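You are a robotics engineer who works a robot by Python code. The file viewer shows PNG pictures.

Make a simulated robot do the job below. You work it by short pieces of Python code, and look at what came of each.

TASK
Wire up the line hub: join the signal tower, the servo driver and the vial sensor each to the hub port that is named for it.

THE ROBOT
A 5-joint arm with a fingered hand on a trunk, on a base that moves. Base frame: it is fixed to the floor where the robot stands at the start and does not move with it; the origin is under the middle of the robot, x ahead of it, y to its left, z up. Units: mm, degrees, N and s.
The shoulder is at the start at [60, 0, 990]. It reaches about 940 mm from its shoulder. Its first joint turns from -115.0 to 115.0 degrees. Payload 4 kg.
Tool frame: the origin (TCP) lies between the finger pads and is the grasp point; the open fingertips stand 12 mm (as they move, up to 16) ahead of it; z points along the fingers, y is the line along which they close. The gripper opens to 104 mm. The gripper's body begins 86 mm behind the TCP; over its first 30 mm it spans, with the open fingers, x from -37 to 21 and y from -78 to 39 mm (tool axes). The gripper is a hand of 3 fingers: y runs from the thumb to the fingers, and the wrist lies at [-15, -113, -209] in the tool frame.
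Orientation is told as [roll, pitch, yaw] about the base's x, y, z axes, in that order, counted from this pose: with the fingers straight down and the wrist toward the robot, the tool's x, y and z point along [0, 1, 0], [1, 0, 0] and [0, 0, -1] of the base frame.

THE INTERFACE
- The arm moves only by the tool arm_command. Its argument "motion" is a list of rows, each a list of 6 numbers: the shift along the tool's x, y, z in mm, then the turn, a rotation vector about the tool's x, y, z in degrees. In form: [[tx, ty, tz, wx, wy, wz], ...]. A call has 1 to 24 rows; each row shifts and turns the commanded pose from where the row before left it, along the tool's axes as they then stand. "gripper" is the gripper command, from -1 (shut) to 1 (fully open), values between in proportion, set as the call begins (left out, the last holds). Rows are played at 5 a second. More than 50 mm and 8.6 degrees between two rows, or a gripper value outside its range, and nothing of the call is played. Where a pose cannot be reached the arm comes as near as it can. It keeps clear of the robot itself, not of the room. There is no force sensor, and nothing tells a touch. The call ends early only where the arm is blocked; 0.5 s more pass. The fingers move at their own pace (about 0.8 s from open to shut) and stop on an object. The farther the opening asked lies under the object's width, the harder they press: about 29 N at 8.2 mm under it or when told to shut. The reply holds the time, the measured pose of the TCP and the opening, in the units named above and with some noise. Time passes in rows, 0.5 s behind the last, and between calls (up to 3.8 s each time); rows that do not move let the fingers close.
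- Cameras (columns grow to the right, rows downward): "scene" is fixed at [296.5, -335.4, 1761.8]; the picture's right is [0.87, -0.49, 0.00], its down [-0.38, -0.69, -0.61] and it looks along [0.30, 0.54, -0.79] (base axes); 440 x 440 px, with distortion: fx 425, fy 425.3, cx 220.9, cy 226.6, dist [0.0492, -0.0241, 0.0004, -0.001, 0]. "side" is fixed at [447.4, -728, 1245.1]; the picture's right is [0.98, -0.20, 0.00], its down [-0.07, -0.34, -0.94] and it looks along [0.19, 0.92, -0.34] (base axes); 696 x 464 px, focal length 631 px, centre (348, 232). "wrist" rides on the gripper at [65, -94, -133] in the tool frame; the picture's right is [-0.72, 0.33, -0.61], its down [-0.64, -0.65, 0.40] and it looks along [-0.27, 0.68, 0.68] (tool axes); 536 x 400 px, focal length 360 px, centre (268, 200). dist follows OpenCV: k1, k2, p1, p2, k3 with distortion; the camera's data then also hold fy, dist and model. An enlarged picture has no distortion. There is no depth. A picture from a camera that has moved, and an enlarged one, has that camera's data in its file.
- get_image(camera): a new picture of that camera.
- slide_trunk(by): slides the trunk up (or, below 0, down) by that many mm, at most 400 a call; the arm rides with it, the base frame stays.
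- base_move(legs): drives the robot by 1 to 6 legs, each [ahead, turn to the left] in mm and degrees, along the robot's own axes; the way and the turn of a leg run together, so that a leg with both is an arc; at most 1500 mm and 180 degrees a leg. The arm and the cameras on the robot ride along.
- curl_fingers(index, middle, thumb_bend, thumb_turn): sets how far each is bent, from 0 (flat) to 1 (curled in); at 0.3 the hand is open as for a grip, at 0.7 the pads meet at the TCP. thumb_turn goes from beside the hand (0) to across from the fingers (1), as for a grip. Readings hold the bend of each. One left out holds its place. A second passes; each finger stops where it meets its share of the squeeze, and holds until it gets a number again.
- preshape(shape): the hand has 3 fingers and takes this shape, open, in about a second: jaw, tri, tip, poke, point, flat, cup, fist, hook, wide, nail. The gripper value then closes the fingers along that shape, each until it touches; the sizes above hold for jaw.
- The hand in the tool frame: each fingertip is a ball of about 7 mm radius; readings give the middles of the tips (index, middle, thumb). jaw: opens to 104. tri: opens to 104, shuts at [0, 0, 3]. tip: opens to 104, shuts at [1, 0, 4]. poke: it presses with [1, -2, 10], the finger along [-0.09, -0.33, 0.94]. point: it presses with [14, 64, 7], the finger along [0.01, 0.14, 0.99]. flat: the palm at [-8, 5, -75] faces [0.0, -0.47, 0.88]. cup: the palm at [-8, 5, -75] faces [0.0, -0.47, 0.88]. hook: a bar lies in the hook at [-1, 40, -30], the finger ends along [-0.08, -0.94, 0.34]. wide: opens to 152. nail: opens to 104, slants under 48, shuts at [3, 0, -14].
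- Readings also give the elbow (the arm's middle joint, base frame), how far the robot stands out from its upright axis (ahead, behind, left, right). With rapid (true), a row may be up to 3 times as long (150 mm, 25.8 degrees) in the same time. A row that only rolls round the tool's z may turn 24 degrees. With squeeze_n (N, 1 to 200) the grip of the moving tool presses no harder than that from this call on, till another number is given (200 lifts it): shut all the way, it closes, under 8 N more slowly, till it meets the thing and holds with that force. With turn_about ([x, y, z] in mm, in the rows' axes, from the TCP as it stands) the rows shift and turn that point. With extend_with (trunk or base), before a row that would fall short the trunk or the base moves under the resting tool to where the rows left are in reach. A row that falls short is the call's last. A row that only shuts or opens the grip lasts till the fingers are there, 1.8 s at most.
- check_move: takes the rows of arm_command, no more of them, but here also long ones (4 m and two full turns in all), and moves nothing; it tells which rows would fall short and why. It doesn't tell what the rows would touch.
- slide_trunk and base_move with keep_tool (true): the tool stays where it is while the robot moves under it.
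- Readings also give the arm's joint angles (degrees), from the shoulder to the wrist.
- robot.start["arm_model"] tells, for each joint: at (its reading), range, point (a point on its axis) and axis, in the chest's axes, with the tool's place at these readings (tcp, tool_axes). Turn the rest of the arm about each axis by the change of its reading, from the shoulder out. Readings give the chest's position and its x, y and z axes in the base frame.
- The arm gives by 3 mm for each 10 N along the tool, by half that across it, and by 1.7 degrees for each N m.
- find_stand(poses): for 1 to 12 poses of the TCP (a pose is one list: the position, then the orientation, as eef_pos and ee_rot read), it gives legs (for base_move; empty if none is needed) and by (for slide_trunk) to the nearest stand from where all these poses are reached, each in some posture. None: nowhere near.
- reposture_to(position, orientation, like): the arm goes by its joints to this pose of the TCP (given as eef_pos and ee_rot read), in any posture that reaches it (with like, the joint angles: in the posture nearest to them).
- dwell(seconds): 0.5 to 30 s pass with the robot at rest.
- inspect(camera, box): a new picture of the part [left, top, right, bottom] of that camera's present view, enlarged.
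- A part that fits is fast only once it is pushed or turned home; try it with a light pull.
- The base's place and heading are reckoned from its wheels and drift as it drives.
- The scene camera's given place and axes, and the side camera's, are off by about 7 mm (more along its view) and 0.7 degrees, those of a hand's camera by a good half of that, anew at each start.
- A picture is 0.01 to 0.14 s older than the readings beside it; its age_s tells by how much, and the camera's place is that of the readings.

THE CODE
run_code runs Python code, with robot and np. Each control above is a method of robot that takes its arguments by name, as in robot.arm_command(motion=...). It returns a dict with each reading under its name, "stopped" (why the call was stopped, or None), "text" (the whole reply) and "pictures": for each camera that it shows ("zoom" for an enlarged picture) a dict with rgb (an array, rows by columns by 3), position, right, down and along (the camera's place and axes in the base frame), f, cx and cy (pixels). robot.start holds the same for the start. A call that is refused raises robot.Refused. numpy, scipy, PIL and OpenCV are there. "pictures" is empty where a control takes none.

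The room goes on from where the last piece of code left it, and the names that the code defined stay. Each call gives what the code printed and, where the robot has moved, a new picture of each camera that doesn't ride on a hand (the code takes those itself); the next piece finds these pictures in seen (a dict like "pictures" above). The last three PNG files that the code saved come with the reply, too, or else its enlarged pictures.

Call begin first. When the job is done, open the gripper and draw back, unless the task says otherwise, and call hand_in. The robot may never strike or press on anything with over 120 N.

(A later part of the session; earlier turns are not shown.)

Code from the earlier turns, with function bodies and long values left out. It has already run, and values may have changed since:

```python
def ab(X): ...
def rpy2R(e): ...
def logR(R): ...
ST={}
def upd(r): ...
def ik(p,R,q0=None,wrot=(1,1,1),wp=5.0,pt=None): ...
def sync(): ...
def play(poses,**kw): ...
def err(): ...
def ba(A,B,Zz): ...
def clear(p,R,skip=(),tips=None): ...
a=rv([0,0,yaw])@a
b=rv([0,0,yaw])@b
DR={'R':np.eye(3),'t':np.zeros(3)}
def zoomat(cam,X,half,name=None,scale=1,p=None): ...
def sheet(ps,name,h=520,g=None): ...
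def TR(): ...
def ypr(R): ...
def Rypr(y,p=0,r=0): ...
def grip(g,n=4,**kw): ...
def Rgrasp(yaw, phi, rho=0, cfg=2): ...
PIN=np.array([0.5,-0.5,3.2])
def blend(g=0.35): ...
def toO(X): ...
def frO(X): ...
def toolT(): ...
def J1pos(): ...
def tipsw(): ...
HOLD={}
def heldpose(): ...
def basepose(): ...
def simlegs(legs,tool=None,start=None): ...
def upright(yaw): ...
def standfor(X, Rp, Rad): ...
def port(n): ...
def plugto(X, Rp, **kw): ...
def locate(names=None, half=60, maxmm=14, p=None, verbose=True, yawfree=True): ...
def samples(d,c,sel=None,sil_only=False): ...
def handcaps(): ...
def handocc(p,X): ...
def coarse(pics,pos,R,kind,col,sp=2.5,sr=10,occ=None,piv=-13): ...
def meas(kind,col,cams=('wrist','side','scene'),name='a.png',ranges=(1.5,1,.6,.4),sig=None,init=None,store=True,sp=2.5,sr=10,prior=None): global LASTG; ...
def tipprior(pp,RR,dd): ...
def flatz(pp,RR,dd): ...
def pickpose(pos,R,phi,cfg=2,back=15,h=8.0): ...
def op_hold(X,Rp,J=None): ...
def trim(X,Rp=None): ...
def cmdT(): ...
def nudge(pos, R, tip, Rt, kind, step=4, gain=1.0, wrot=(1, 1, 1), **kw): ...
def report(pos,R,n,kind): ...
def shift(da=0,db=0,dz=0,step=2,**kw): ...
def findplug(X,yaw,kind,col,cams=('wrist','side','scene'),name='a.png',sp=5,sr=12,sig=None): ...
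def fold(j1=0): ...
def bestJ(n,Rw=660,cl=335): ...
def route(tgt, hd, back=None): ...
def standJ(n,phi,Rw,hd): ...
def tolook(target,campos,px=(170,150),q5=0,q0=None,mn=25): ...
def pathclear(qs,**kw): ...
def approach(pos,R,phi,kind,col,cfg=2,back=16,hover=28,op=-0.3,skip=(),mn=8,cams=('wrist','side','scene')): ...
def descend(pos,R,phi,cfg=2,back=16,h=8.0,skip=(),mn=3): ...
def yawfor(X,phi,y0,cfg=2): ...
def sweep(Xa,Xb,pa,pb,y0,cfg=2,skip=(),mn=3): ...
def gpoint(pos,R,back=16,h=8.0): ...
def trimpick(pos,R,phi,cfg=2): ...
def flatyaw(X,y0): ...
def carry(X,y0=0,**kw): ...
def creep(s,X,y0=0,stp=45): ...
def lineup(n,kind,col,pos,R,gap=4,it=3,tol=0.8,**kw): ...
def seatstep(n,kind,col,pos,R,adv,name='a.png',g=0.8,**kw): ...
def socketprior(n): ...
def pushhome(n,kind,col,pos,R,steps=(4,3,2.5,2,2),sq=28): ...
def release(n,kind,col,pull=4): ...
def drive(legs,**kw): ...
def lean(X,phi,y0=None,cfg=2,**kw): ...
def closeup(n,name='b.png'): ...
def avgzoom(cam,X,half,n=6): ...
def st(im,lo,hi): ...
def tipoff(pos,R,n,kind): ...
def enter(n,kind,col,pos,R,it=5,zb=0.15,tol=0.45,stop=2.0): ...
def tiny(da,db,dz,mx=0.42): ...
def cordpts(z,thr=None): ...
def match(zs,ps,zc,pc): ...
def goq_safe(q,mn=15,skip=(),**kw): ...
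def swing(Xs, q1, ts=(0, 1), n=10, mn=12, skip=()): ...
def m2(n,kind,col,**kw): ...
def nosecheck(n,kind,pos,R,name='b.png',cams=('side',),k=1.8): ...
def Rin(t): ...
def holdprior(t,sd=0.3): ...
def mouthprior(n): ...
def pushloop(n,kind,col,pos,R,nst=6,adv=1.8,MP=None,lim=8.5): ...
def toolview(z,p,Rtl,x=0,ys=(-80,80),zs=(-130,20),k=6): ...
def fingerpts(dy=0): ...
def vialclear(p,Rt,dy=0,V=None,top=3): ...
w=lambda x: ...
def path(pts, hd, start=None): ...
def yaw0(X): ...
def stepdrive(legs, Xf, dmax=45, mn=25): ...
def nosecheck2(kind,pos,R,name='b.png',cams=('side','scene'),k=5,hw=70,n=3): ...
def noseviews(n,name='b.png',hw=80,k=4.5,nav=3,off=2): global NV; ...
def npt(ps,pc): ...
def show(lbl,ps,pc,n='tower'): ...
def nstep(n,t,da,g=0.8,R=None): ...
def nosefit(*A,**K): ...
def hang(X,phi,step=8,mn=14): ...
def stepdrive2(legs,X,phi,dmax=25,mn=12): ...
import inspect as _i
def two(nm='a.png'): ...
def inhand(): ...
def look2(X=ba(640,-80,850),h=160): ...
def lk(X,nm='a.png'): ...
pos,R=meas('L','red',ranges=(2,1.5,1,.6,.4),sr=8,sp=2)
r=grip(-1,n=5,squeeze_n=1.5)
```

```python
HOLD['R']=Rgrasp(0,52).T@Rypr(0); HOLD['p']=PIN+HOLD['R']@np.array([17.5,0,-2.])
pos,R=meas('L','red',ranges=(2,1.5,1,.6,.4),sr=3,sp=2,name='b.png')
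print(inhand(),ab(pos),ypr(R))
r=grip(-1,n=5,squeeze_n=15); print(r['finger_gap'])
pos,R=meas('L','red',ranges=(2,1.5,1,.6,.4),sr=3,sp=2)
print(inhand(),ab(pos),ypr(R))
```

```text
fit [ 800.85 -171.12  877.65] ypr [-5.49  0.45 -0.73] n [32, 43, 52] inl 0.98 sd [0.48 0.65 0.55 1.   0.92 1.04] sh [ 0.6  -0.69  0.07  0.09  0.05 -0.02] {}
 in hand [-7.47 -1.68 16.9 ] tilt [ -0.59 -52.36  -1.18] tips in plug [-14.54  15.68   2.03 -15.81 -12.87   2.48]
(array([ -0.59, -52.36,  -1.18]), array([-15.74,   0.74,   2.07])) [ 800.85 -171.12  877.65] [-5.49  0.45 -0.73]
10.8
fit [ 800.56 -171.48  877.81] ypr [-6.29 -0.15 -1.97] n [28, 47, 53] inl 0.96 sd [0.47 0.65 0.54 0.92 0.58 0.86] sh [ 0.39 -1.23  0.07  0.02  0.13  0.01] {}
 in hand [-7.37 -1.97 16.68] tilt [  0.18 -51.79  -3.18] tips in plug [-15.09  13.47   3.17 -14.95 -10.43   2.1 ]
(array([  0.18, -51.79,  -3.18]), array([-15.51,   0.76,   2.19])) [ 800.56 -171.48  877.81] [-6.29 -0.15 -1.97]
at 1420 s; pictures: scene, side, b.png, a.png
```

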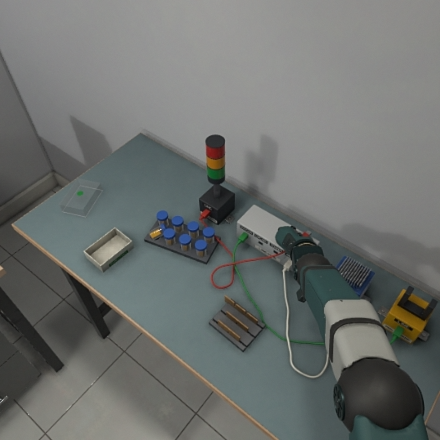

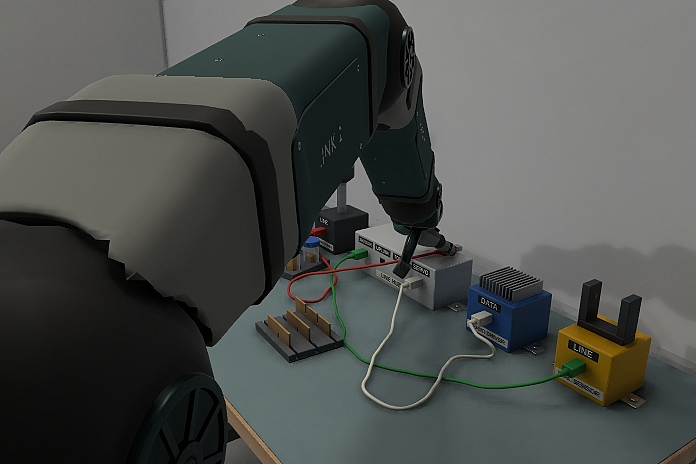

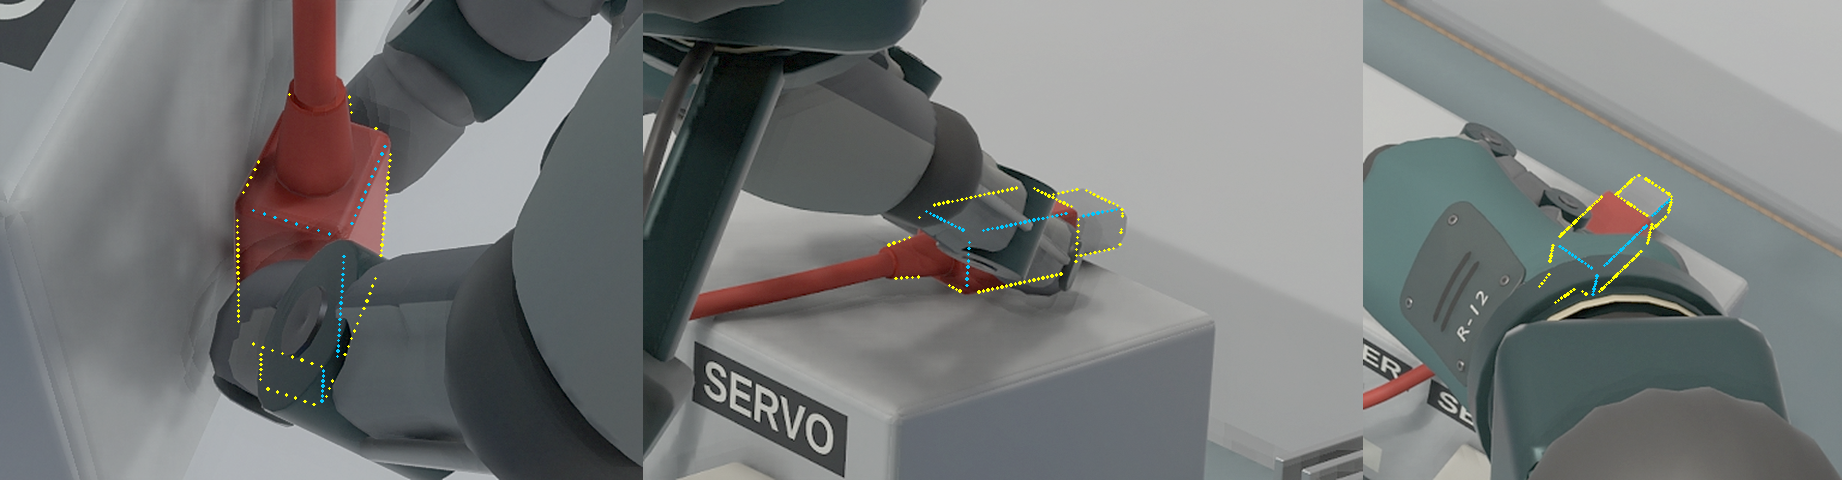

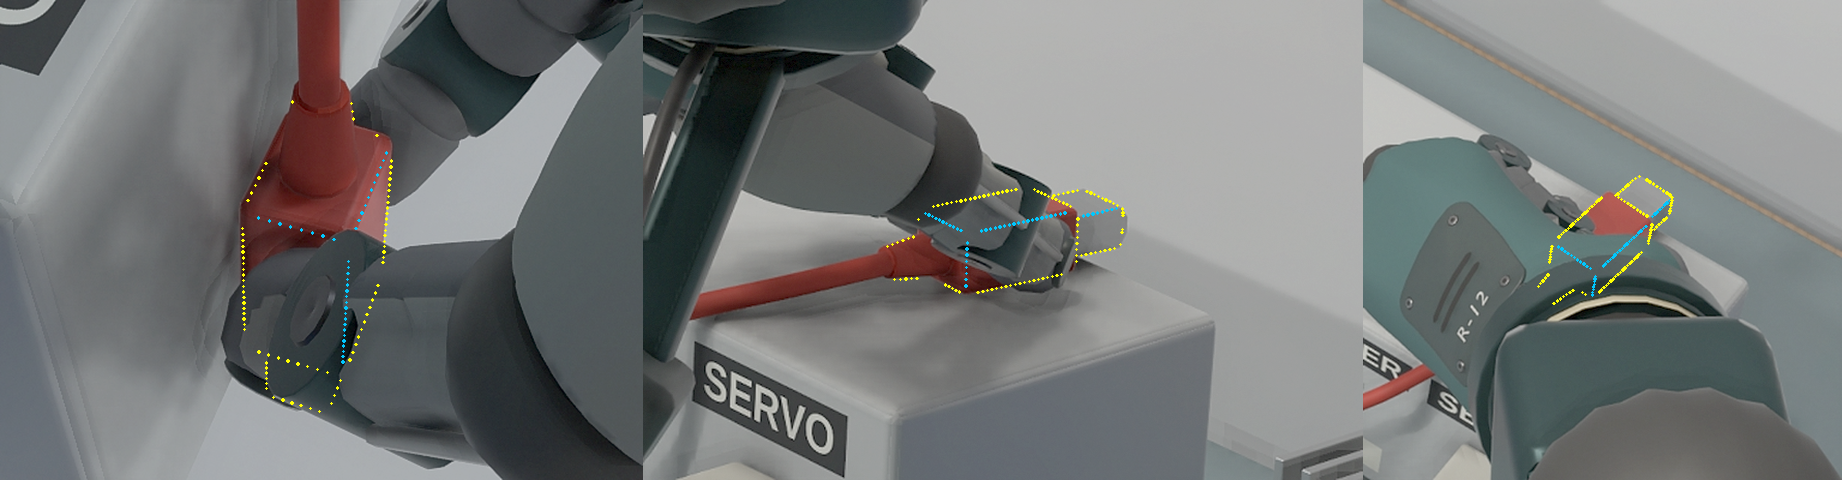

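```python
shift(0,0,14,step=4)
pos,R=meas('L','red',ranges=(2,1.5,1,.6,.4),sr=3,sp=2); print(inhand())
P=port('TOWER')
for g in (25,13,0):
    X=P-a*g; Rt=Rypr(0,-1,0)@HOLD['R'].T; p=X-Rt@HOLD['p']; print(g,clear(p,Rt),clear(p,Rt,skip=('hub','plug_SERVO')),ab(p+Rt@np.array([65,-94,-133])))
trim(P-a*8,Rypr(0,-1,0))
```

```text
fit [ 798.35 -171.1   893.03] ypr [-7.31  1.7  -1.87] n [5, 35, 28] inl 0.88 sd [0.6  0.69 0.56 1.48 0.87 1.14] sh [-0.31  0.02  0.03 -0.07 -0.04  0.02] {}
 in hand [-7.86 -1.79 14.51] tilt [ -0.94 -53.67  -2.98] tips in plug [-14.53  14.05   0.76 -13.36 -10.71  -0.05]
(array([ -0.94, -53.67,  -2.98]), array([-14.11,   0.47,  -0.  ]))
25 (0.4, 'cam', 'tray') (0.4, 'cam', 'tray') [ 546.46 -229.64  864.14]
13 (0.4, 'cam', 'tray') (0.4, 'cam', 'tray') [ 558.46 -229.64  864.14]
0 (1.6, 'cam', 'tray') (1.6, 'cam', 'tray') [ 571.46 -229.64  864.14]
out of plane now 1.1, ahead by 22
at 1421 s; pictures: scene, side, a.png
```

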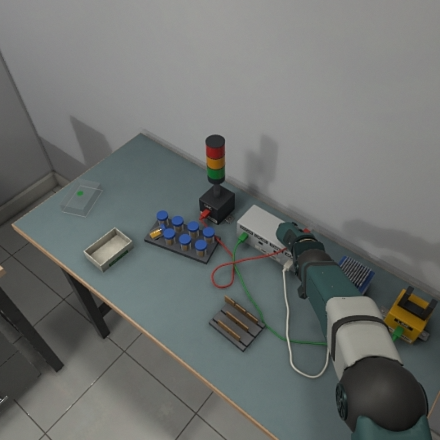

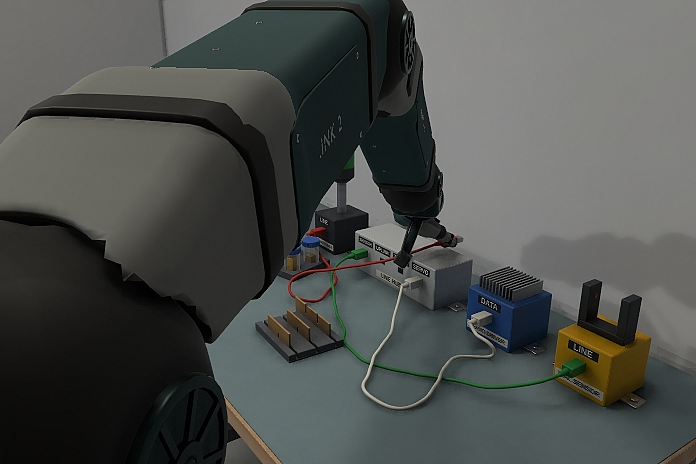

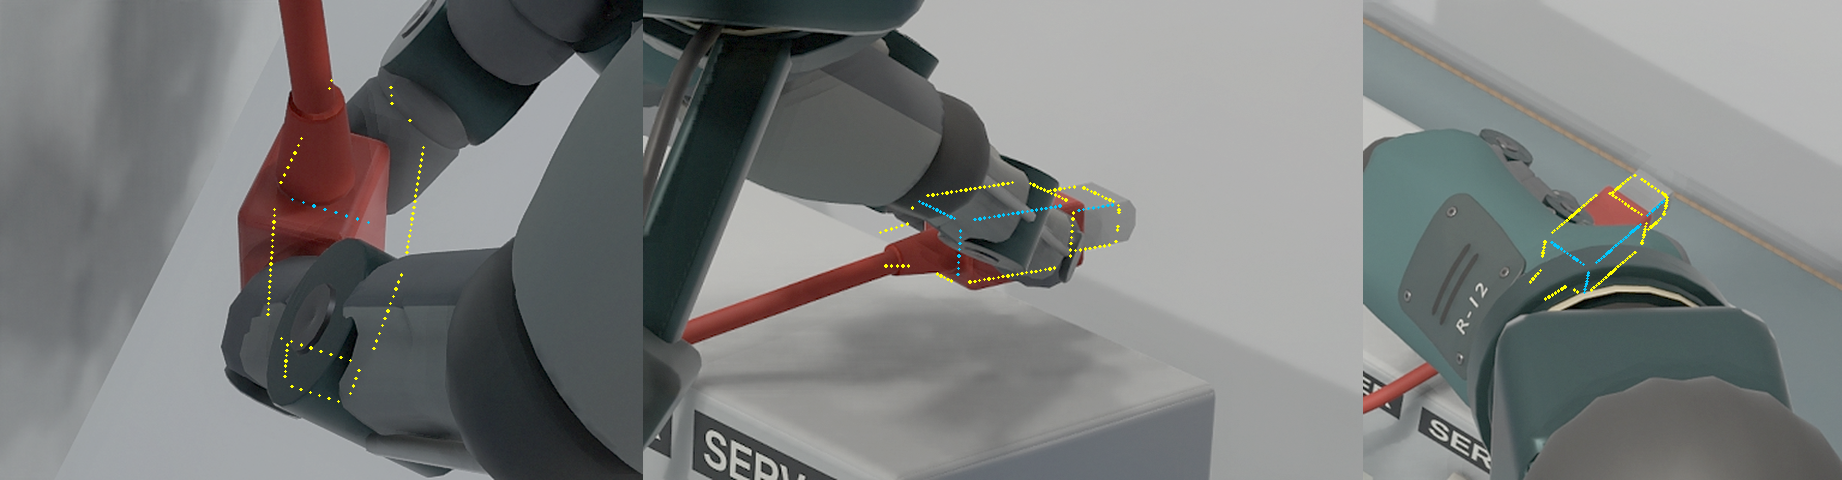

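```python
lean(ba(783,-168,880.6),51,step=3,check=(-2,()))
r=grip(-1,n=4,squeeze_n=1.5)
lean(ba(783,-168,880.0),48,step=1.5,astep=1,check=(-2,()))
r=grip(-1,n=5,squeeze_n=15); print(r['finger_gap'])
HOLD['R']=Rgrasp(0,48).T@Rypr(0,0,-1.5); HOLD['p']=PIN+HOLD['R']@np.array([15.5,-.7,-2.])
pos,R=meas('L','red',ranges=(1.2,1,.6,.4),sr=3,sp=1.5,name='b.png')
print(inhand(),ab(pos),ypr(R))
shift(0,0,14,step=4)
pos,R=meas('L','red',ranges=(1,.8,.6,.4),sr=3,sp=1.5); print(inhand())
for g in (25,13,0):
    X=P-a*g; Rt=Rypr(0,-1,0)@HOLD['R'].T; p=X-Rt@HOLD['p']; print(g,clear(p,Rt),clear(p,Rt,skip=('hub','plug_SERVO')),ab(p+Rt@np.array([65,-94,-133])))
trim(P-a*8,Rypr(0,-1,0))
```

```text
9.5
fit [ 798.6  -169.47  878.63] ypr [-11.15   2.46  -5.31] n [8, 42, 8] inl 0.91 sd [0.53 0.76 0.59 1.54 1.23 1.54] sh [-0.55  0.2  -0.19 -0.02  0.14 -0.08] {}
 in hand [-8.14 -0.49 17.06] tilt [  1.12 -50.95  -8.52] tips in plug [-18.31  11.     1.46 -14.62 -13.83   1.03]
(array([  1.12, -50.95,  -8.52]), array([-16.12,  -1.75,   1.92])) [ 798.6  -169.47  878.63] [-11.15   2.46  -5.31]
fit [ 798.9  -169.61  890.43] ypr [-15.43   8.7   -3.98] n [8, 39] inl 0.87 sd [1.83 3.94 1.6  1.8  0.6  1.68] sh [-0.16  0.05 -0.01 -0.02] {}
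 in hand [-6.6  -0.11 19.04] tilt [ -5.55 -57.35  -4.91] tips in plug [-19.77   9.17   1.35 -14.49 -15.36   2.24]
(array([ -5.55, -57.35,  -4.91]), array([-16.84,  -3.39,   2.52]))
25 (10.6, 'cam', 'tray') (10.6, 'cam', 'tray') [ 554.58 -248.8   855.64]
13 (10.1, 'tmid', 'plug_SERVO') (10.7, 'cam', 'tray') [ 566.58 -248.8   855.64]
0 (1.3, 'tmid', 'plug_SERVO') (14.1, 'cam', 'tray') [ 579.58 -248.8   855.64]
out of plane now 7.8, ahead by 128
at 1427 s; pictures: scene, side, b.png, a.png
```

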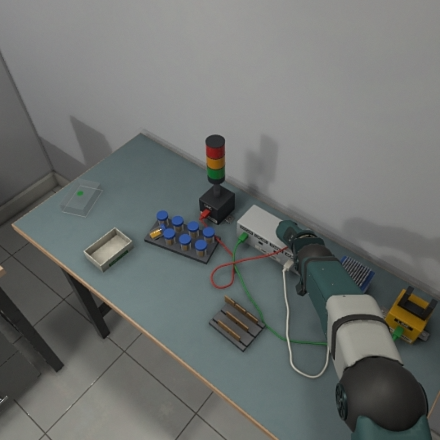

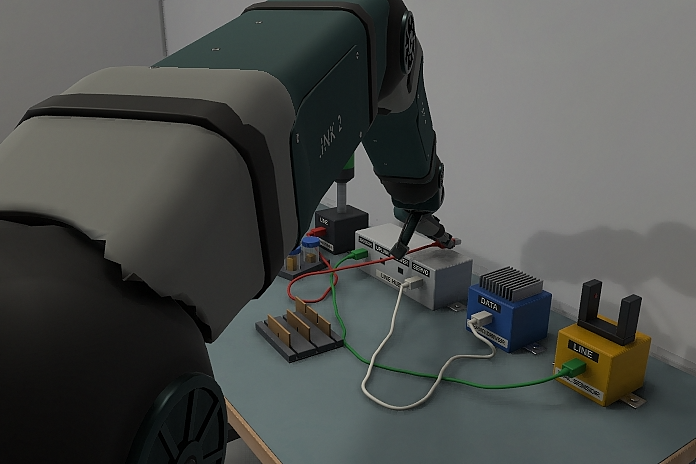

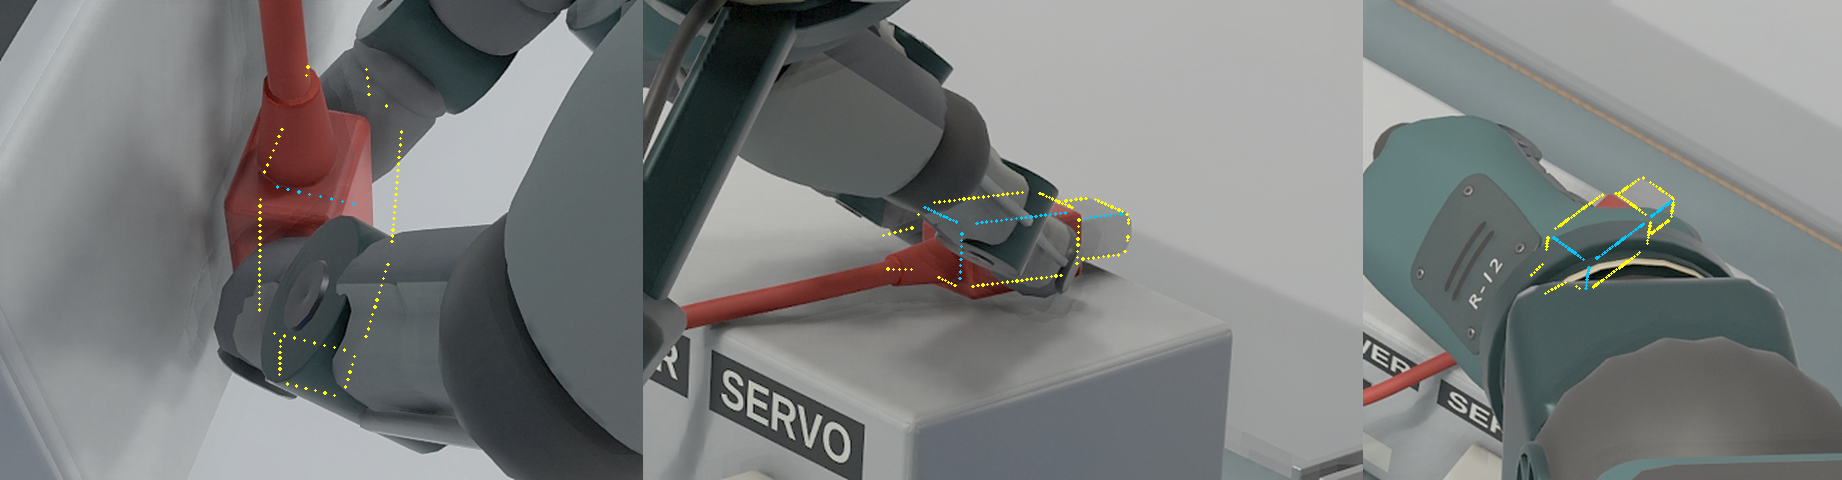

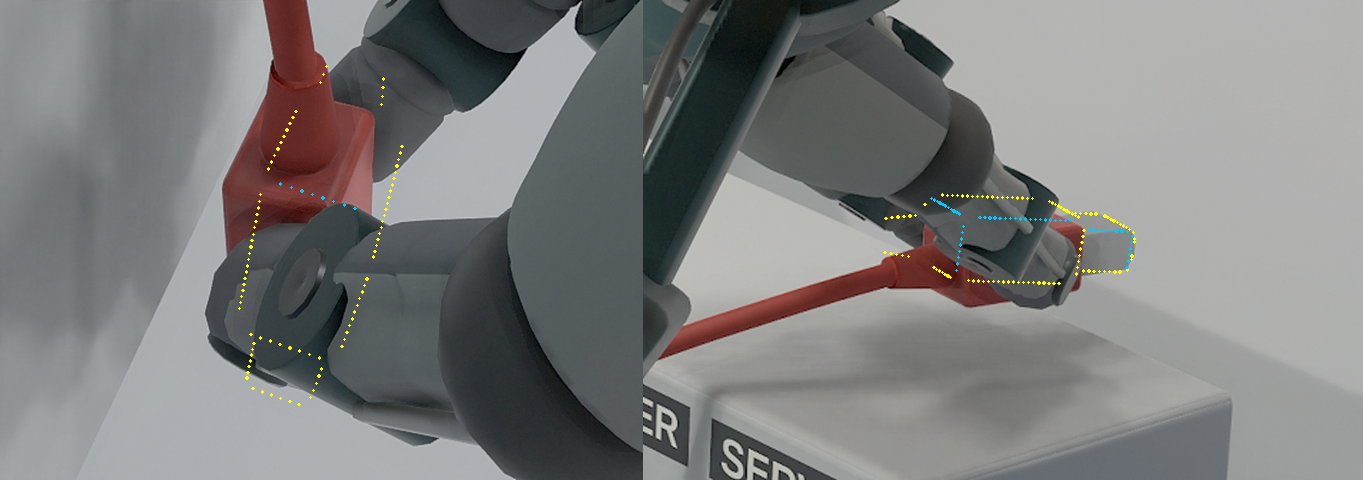

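```python
HOLD['R']=Rgrasp(0,47).T@Rypr(0,0,-1.5); HOLD['p']=PIN+HOLD['R']@np.array([15.5,-.7,-2.])
pos,R=meas('L','r',ranges=(1.5,1,.6,.4),sr=4,sp=2,prior=tipprior); print(inhand())
for g in (25,13,0):
    X=P-a*g; Rt=Rypr(0,-1,0)@HOLD['R'].T; p=X-Rt@HOLD['p']; print(g,clear(p,Rt),clear(p,Rt,skip=('hub','plug_SERVO')),ab(p+Rt@np.array([65,-94,-133])))
trim(P-a*8,Rypr(0,-1,0))
```

```text
fit [ 797.54 -170.42  889.9 ] ypr [-8.2   2.1  -1.86] n [49, 70] inl 0.91 sd [0.58 0.85 0.51 0.79 0.28 0.75] sh [-0.85  0.75 -0.14 -0.12] {}
 in hand [-5.36 -1.05 18.44] tilt [ -0.17 -50.34  -3.08] tips in plug [-17.02  12.48   4.   -14.6  -12.49   5.04]
(array([ -0.17, -50.34,  -3.08]), array([-15.48,  -0.31,   5.22]))
25 (12.3, 'cam', 'tray') (12.3, 'cam', 'tray') [ 545.35 -228.72  877.53]
13 (12.3, 'cam', 'tray') (12.3, 'cam', 'tray') [ 557.35 -228.72  877.53]
0 (7.5, 'tip2', 'hub') (12.8, 'cam', 'tray') [ 570.35 -228.72  877.53]
out of plane now 1.8, ahead by 36
at 1427 s; pictures: a.png
```

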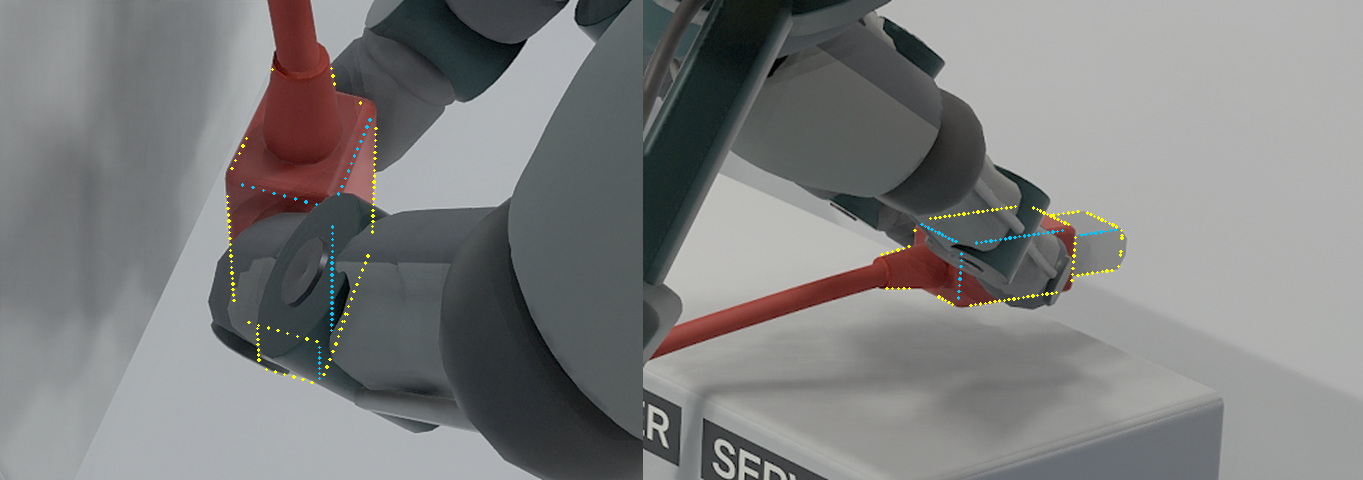

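```python
G=[];T=[]
for i in range(5):
    r=upd(robot.dwell(seconds=0.5)); G.append(r['finger_gap']); T.append(ST['tips'].copy())
print(G,np.mean(T,0),np.std(T,0))
pos,R=meas('L','r',ranges=(1,.6,.4),sr=2,sp=1,prior=tipprior); print(inhand())
zw=zoomat('wrist',pos-R[:,0]*16,45); zs=zoomat('side',pos-R[:,0]*14,18); sheet([zw,zs],'b.png',600,g=.6)
```

```text
[10.1, 10.1, 10.1, 10.1, 10.1] [[  2.4  12.3   3.5]
 [ -8.3  -2.8 -58.9]
 [  2.9 -11.7   3. ]] [[0. 0. 0.]
 [0. 0. 0.]
 [0. 0. 0.]]
fit [ 797.77 -170.23  889.69] ypr [-9.05  2.02 -1.46] n [41, 70] inl 0.92 sd [0.58 0.87 0.52 0.83 0.32 0.92] sh [-0.81  0.42 -0.1  -0.13] {}
 in hand [-5.55 -0.94 18.52] tilt [ -1.54 -50.28  -2.4 ] tips in plug [-17.38  12.13   3.83 -16.66 -11.86   3.12]
(array([ -1.54, -50.28,  -2.4 ]), array([-15.64,  -0.63,   5.14]))
at 1430 s; pictures: scene, side, a.png, b.png
```

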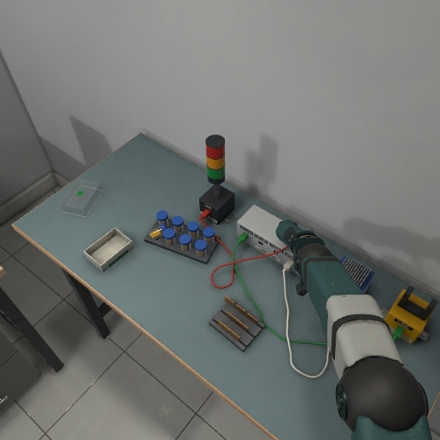

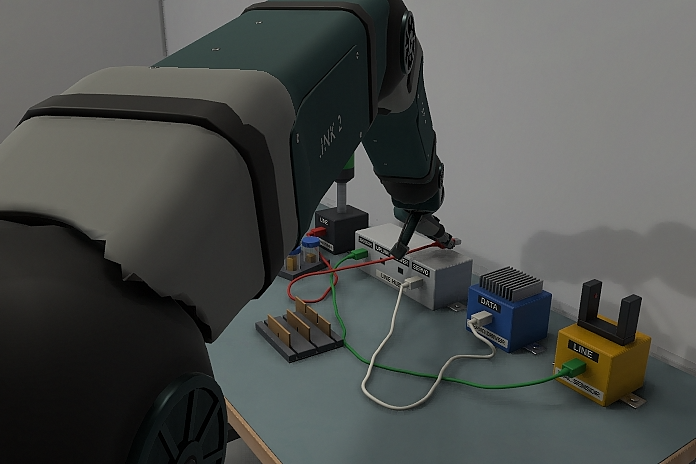

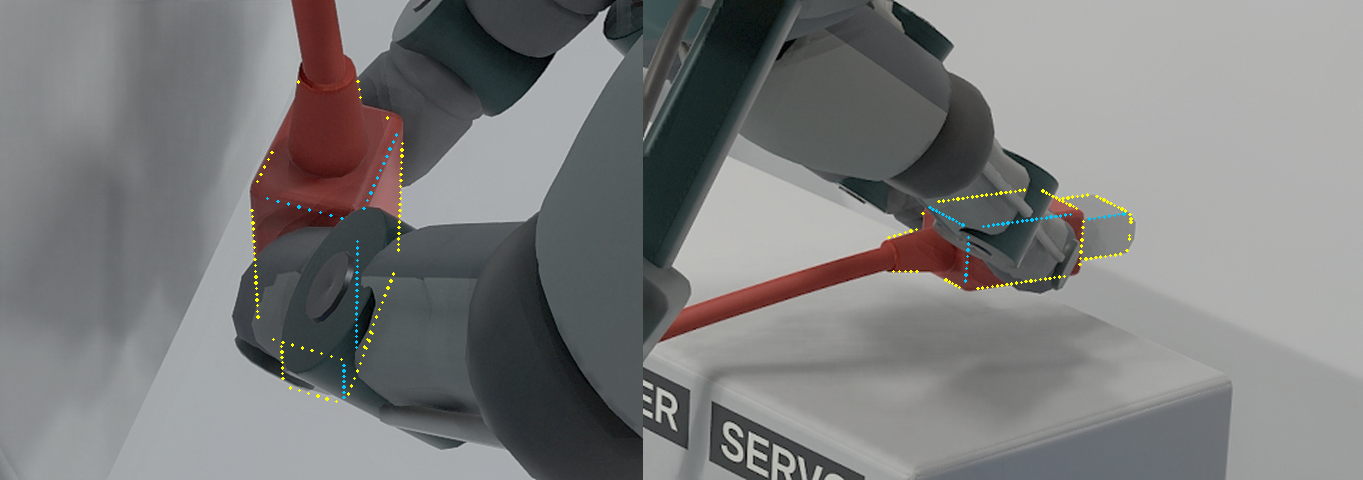

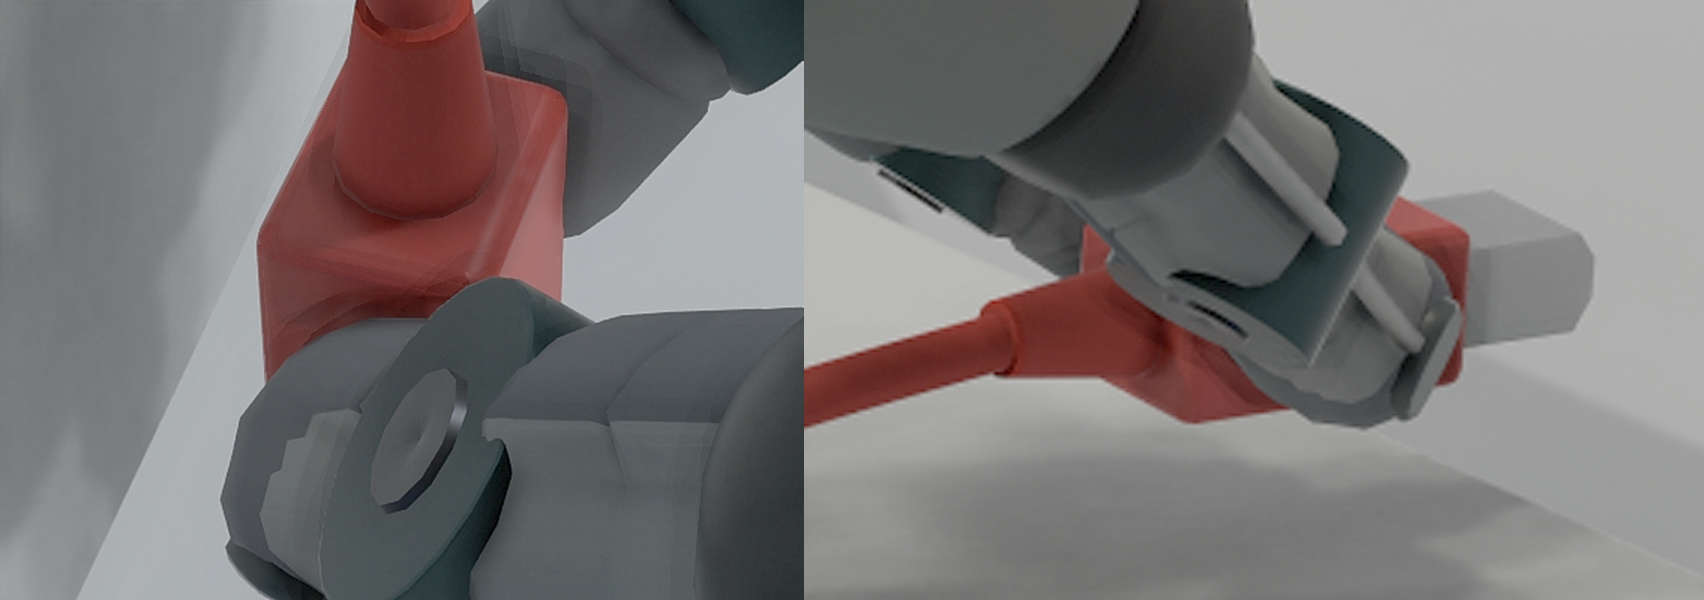

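```python
shift(-6,0,-12,step=3)
r=grip(-1,n=3,squeeze_n=2); r=grip(-0.55,n=5,squeeze_n=13); print(r['finger_gap'],ST['tips'])
p0,R0=heldpose()
pos,R=meas('L','r',ranges=(1.5,1,.6,.4),sr=4,sp=2.5,init=(ba(*ab(p0)[:2],877.8),Rypr(ypr(R0)[0])),prior=lambda pp,RR,dd: np.r_[(pp[2]-877.9)/.3,ypr(RR)[1:]/1.0]); print(inhand())
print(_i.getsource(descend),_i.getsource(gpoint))
```

```text
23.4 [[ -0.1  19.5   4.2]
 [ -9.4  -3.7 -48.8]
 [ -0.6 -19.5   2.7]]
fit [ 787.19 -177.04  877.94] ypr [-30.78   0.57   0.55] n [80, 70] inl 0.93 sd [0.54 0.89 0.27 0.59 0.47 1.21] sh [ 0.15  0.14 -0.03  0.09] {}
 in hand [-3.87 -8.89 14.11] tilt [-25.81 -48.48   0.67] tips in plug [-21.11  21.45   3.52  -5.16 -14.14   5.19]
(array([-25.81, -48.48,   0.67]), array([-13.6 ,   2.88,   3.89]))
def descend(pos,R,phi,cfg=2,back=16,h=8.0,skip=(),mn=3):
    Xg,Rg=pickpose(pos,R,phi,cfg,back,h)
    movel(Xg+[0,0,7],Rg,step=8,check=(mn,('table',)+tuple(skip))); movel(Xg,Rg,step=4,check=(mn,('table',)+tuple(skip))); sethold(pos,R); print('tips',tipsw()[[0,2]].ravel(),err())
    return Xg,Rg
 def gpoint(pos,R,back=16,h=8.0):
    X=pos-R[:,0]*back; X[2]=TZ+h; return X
at 1434 s; pictures: scene, side, a.png
```

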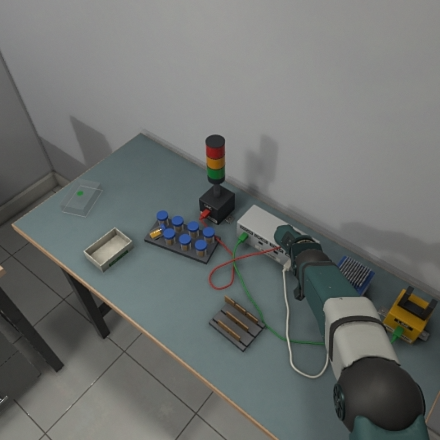

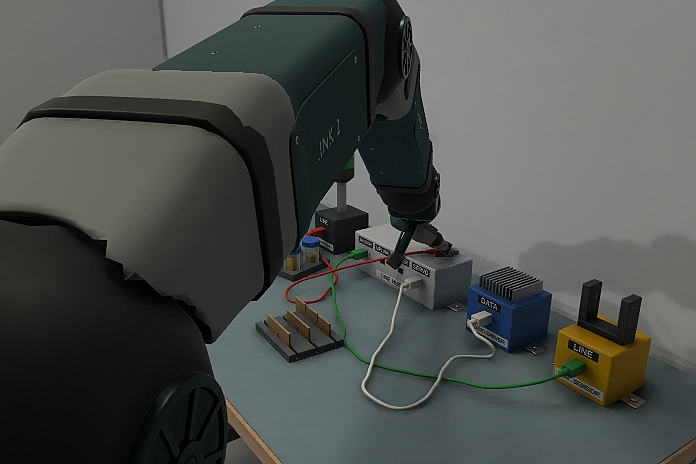

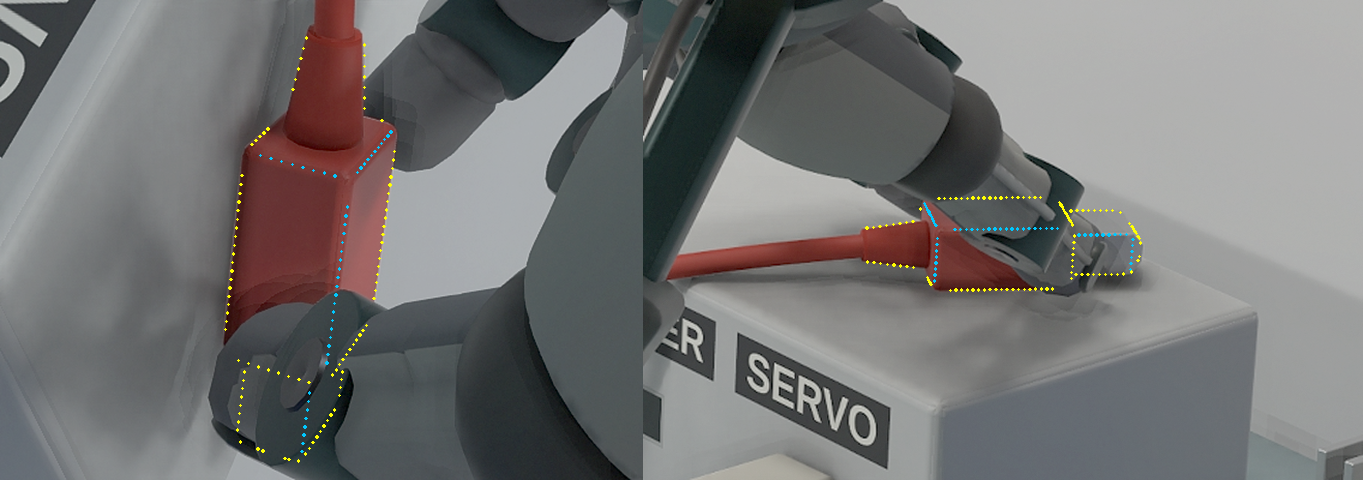

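```python
HT=871.6
Xg=pos-R[:,0]*16; Xg[2]=HT+8.5
for ph in (18,22,26):
    J=frO(J1pos()); v=Xg-J; H=np.degrees(np.arctan2(v@b,v@a)); g=np.degrees(np.arctan2(0.6018,0.7986*np.sin(np.radians(ph))))
    y=yawfor(Xg,ph,H-g); q,e1,e2=ik(toO(Xg),DR['R']@Rgrasp(y,ph),q0=ST['q'],pt=PIN); print(ph,y,q,e1,e2)
y=lean(Xg,22,step=3,astep=3,check=(-1,()))
flatp=lambda pp,RR,dd: np.r_[(pp[2]-877.9)/.3,ypr(RR)[1:]/1.0]
pos,R=meas('L','r',ranges=(1.5,1,.6,.4),sr=5,sp=2.5,init=(pos,R),prior=flatp); print(inhand(),y)
```

```text
18 -29.00775959909572 [-28.88  87.23  13.51  38.68 -28.36] [ 0. -0.  0.] [0. 0. 0.]
22 -24.60229629637127 [-29.15  80.48  27.45  29.84 -33.87] [ 0. -0.  0.] [0. 0. 0.]
26 -20.599257294236985 [-29.4   77.38  34.43  24.06 -39.02] [ 0. -0.  0.] [0. 0. 0.]
fit [ 786.2  -178.18  877.93] ypr [-33.77   0.06   0.4 ] n [54, 82, 23] inl 0.94 sd [0.4  0.54 0.26 0.75 0.47 0.75] sh [-0.8   0.15  0.2  -0.06 -0.18 -0.01] {}
 in hand [ -7.68 -12.48 -10.69] tilt [ 68.72  -7.58 157.47] tips in plug [-31.05  -2.59   1.49  -6.98   8.33  10.82]
(array([ 68.72,  -7.58, 157.47]), array([-18.61,   2.62,   7.09])) -24.60229629637127
at 1438 s; pictures: scene, side, a.png
```

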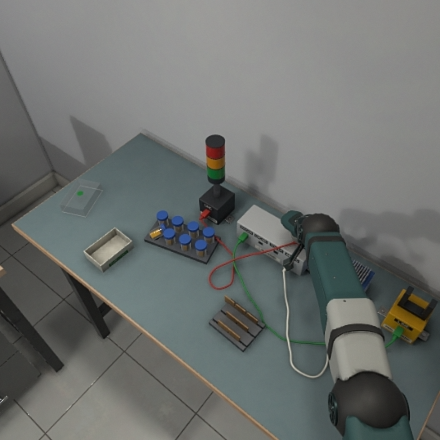

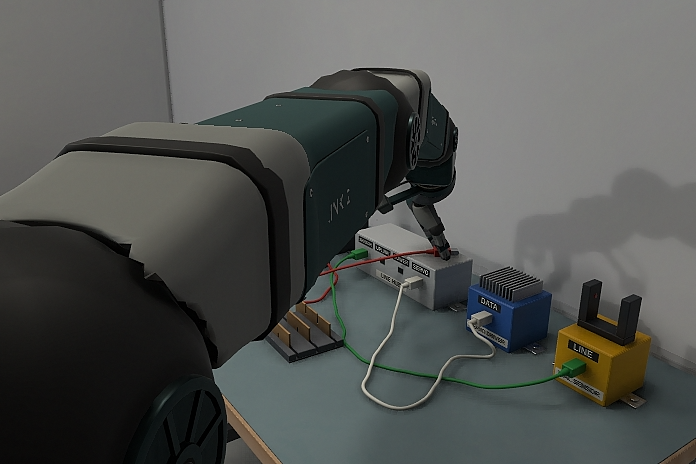

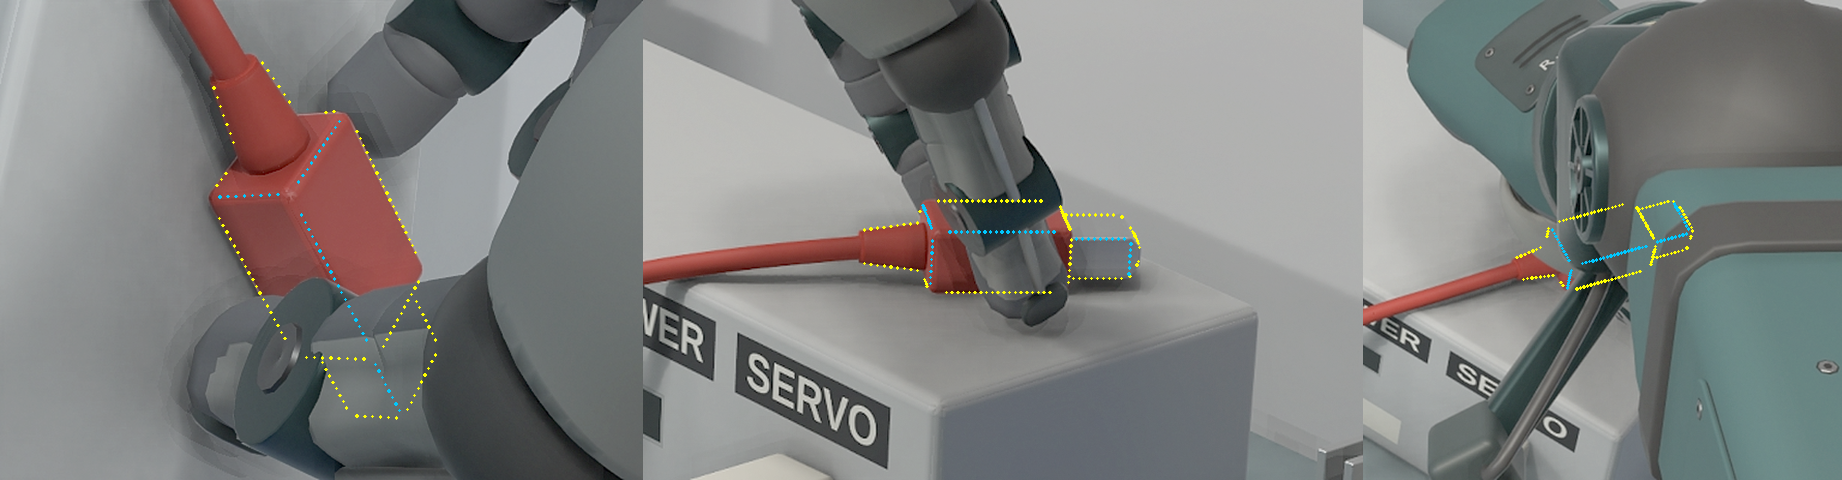

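```python
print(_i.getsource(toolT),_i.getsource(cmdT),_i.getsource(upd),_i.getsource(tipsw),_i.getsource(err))
p,Rt=toolT(); pc_,Rc=cmdT(); print(ab(p),ab(pc_),logR(Rt@Rc.T)); print({k:v for k,v in ST.items() if k!='r'}); print(tipsw())
```

```text
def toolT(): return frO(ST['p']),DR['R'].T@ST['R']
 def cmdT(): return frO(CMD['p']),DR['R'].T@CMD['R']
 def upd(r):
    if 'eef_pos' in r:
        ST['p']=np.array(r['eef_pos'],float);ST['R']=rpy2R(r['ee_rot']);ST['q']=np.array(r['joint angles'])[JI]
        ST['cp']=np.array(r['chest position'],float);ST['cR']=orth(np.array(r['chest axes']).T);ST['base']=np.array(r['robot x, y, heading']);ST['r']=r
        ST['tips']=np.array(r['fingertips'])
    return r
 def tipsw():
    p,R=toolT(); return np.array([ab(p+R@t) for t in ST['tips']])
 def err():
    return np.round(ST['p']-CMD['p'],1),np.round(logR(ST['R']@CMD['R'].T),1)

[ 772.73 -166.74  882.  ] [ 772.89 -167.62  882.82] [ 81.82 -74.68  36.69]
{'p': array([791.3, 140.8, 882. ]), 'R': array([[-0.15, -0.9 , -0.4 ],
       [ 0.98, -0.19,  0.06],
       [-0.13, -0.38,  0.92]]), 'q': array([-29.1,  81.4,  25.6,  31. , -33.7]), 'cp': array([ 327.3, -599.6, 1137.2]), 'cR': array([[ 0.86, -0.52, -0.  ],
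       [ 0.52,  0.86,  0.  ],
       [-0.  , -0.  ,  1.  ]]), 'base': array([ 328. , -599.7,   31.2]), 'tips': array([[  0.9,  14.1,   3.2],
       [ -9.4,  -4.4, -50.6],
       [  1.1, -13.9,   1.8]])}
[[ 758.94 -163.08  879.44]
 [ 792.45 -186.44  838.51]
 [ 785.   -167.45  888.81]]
at 1438 s; pictures: none, as the robot has not moved
```

```python
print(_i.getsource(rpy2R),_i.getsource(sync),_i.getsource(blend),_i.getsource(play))
R0=np.array([[0,1,0],[1,0,0],[0,0,-1.]])
r=upd(ST['r']); print(r['text'])
p,Rt=toolT(); pc_,Rc=cmdT(); print(ab(p),ab(pc_),logR(Rt@Rc.T),logR(Rt@Rgrasp(y,22).T)); print(tipsw())
```

```text
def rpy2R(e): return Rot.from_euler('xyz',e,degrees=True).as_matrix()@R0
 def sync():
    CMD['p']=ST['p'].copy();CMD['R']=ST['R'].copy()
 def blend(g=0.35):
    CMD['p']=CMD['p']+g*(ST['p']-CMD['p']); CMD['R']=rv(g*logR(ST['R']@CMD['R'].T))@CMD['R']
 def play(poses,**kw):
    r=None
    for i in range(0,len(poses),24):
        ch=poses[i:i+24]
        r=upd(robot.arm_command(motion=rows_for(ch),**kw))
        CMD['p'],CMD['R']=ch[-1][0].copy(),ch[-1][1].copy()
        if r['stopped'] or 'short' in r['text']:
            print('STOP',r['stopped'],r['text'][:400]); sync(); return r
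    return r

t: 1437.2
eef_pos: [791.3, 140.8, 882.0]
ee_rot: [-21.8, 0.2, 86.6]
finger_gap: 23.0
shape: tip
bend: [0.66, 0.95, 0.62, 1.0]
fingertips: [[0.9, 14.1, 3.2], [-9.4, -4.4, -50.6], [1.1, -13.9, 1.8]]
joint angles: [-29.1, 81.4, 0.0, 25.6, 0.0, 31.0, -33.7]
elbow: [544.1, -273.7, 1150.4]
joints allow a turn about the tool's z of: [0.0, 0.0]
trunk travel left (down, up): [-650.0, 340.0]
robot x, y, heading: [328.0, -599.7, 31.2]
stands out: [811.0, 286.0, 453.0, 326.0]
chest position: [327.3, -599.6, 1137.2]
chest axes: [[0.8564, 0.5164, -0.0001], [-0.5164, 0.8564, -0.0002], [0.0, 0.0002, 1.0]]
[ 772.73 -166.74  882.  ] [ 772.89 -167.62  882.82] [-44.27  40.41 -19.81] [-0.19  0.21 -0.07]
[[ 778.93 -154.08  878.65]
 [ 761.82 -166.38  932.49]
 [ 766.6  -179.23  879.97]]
at 1438 s; pictures: none, as the robot has not moved
```

```python
sync(); r=grip(-0.45,n=4); print(r['finger_gap'],ST['tips'],r['bend'])
pos,R=meas('L','r',ranges=(1,.6,.4),sr=3,sp=1.5,init=(pos,R),prior=flatp); print(inhand())
```

```text
31.9 [[ -0.2  20.8   4.1]
 [ -8.9  -4.1 -46.9]
 [ -0.2 -22.7   1.9]] [0.59, 0.93, 0.57, 1.0]
fit [ 786.71 -177.47  877.78] ypr [-33.28   0.15   0.35] n [66, 91] inl 0.97 sd [0.48 0.83 0.27 0.71 0.4  0.68] sh [-0.47 -0.29  0.1  -0.23] {}
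 in hand [-14.2   -4.03  10.48] tilt [ -8.95 -21.99   0.62] tips in plug [-18.96  22.22   0.43 -13.18 -20.88   2.9 ]
(array([ -8.95, -21.99,   0.62]), array([-16.71,   1.02,   1.21]))
at 1439 s; pictures: scene, side, a.png
```

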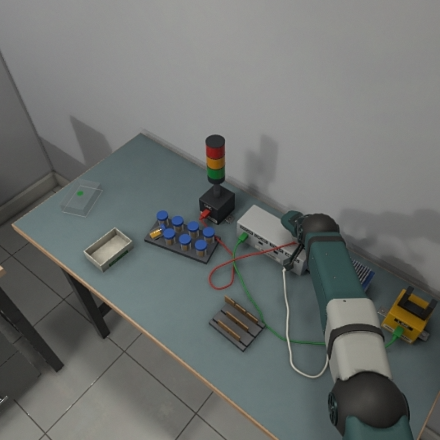

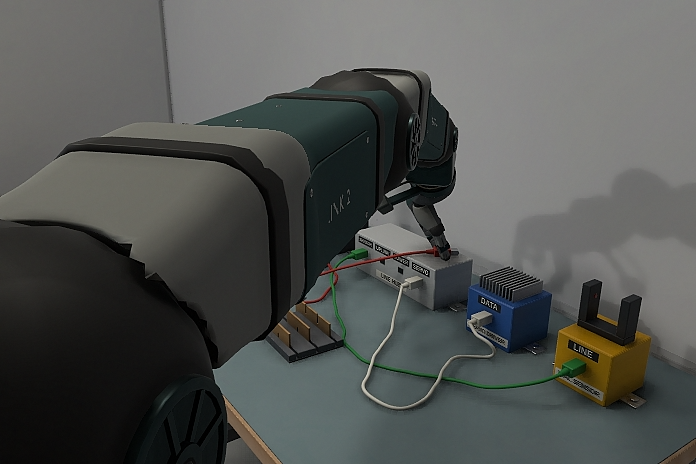

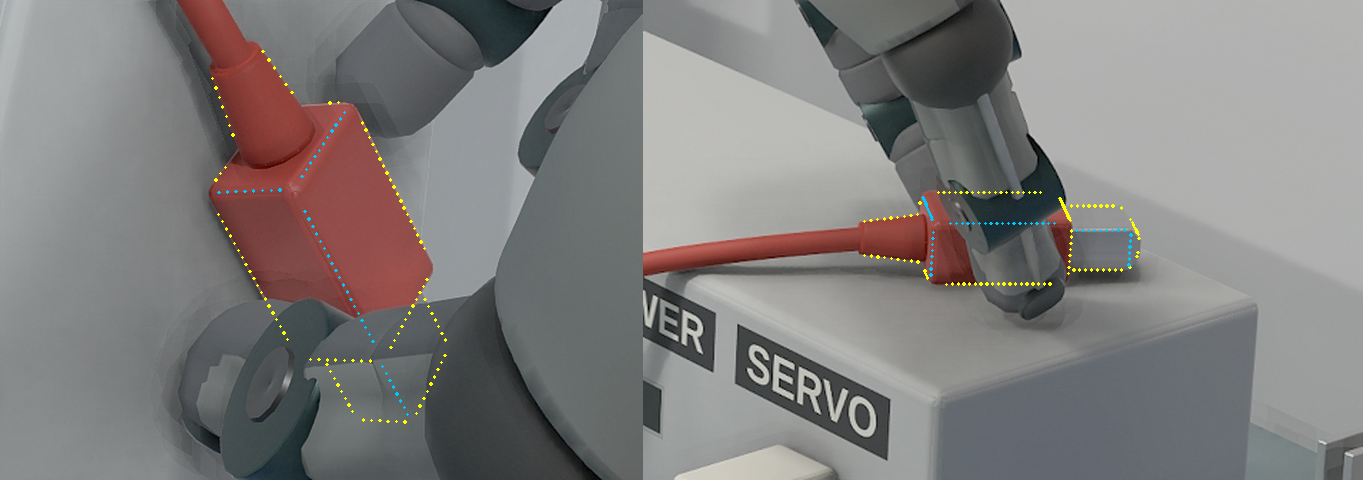

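```python
Xg=pos-R[:,0]*16.5; Xg[2]=878.9
y=lean(Xg,19.5,step=2,astep=2,check=(-2,())); print(y,ST['q'],TR().T@err()[0])
r=grip(-1,n=8,squeeze_n=7); print(r['finger_gap'],ST['tips'])
pos,R=meas('L','r',ranges=(1.5,1,.6,.4),sr=5,sp=2,init=(pos,R),prior=flatp); print(inhand())
```

```text
-27.26207113181396 [-28.9  81.7  24.7  32.1 -30.7] [-0.23 -0.55  0.9 ]
8.6 [[ -0.2  11.7   4.5]
 [ -9.1  -4.2 -54.3]
 [ -0.2 -14.5   2.9]]
fit [ 785.03 -179.05  877.81] ypr [-31.79   0.39  -0.01] n [56, 96, 13] inl 0.96 sd [0.41 0.55 0.27 0.72 0.39 0.72] sh [-0.95  0.88  0.04 -0.26 -0.1  -0.08] {}
 in hand [-13.54  -3.86  11.12] tilt [ -4.52 -20.19  -0.3 ] tips in plug [-16.01  14.31   1.68 -14.45 -11.86   3.06]
(array([ -4.52, -20.19,  -0.3 ]), array([-16.13,   2.05,   2.6 ]))
at 1442 s; pictures: scene, side, a.png
```

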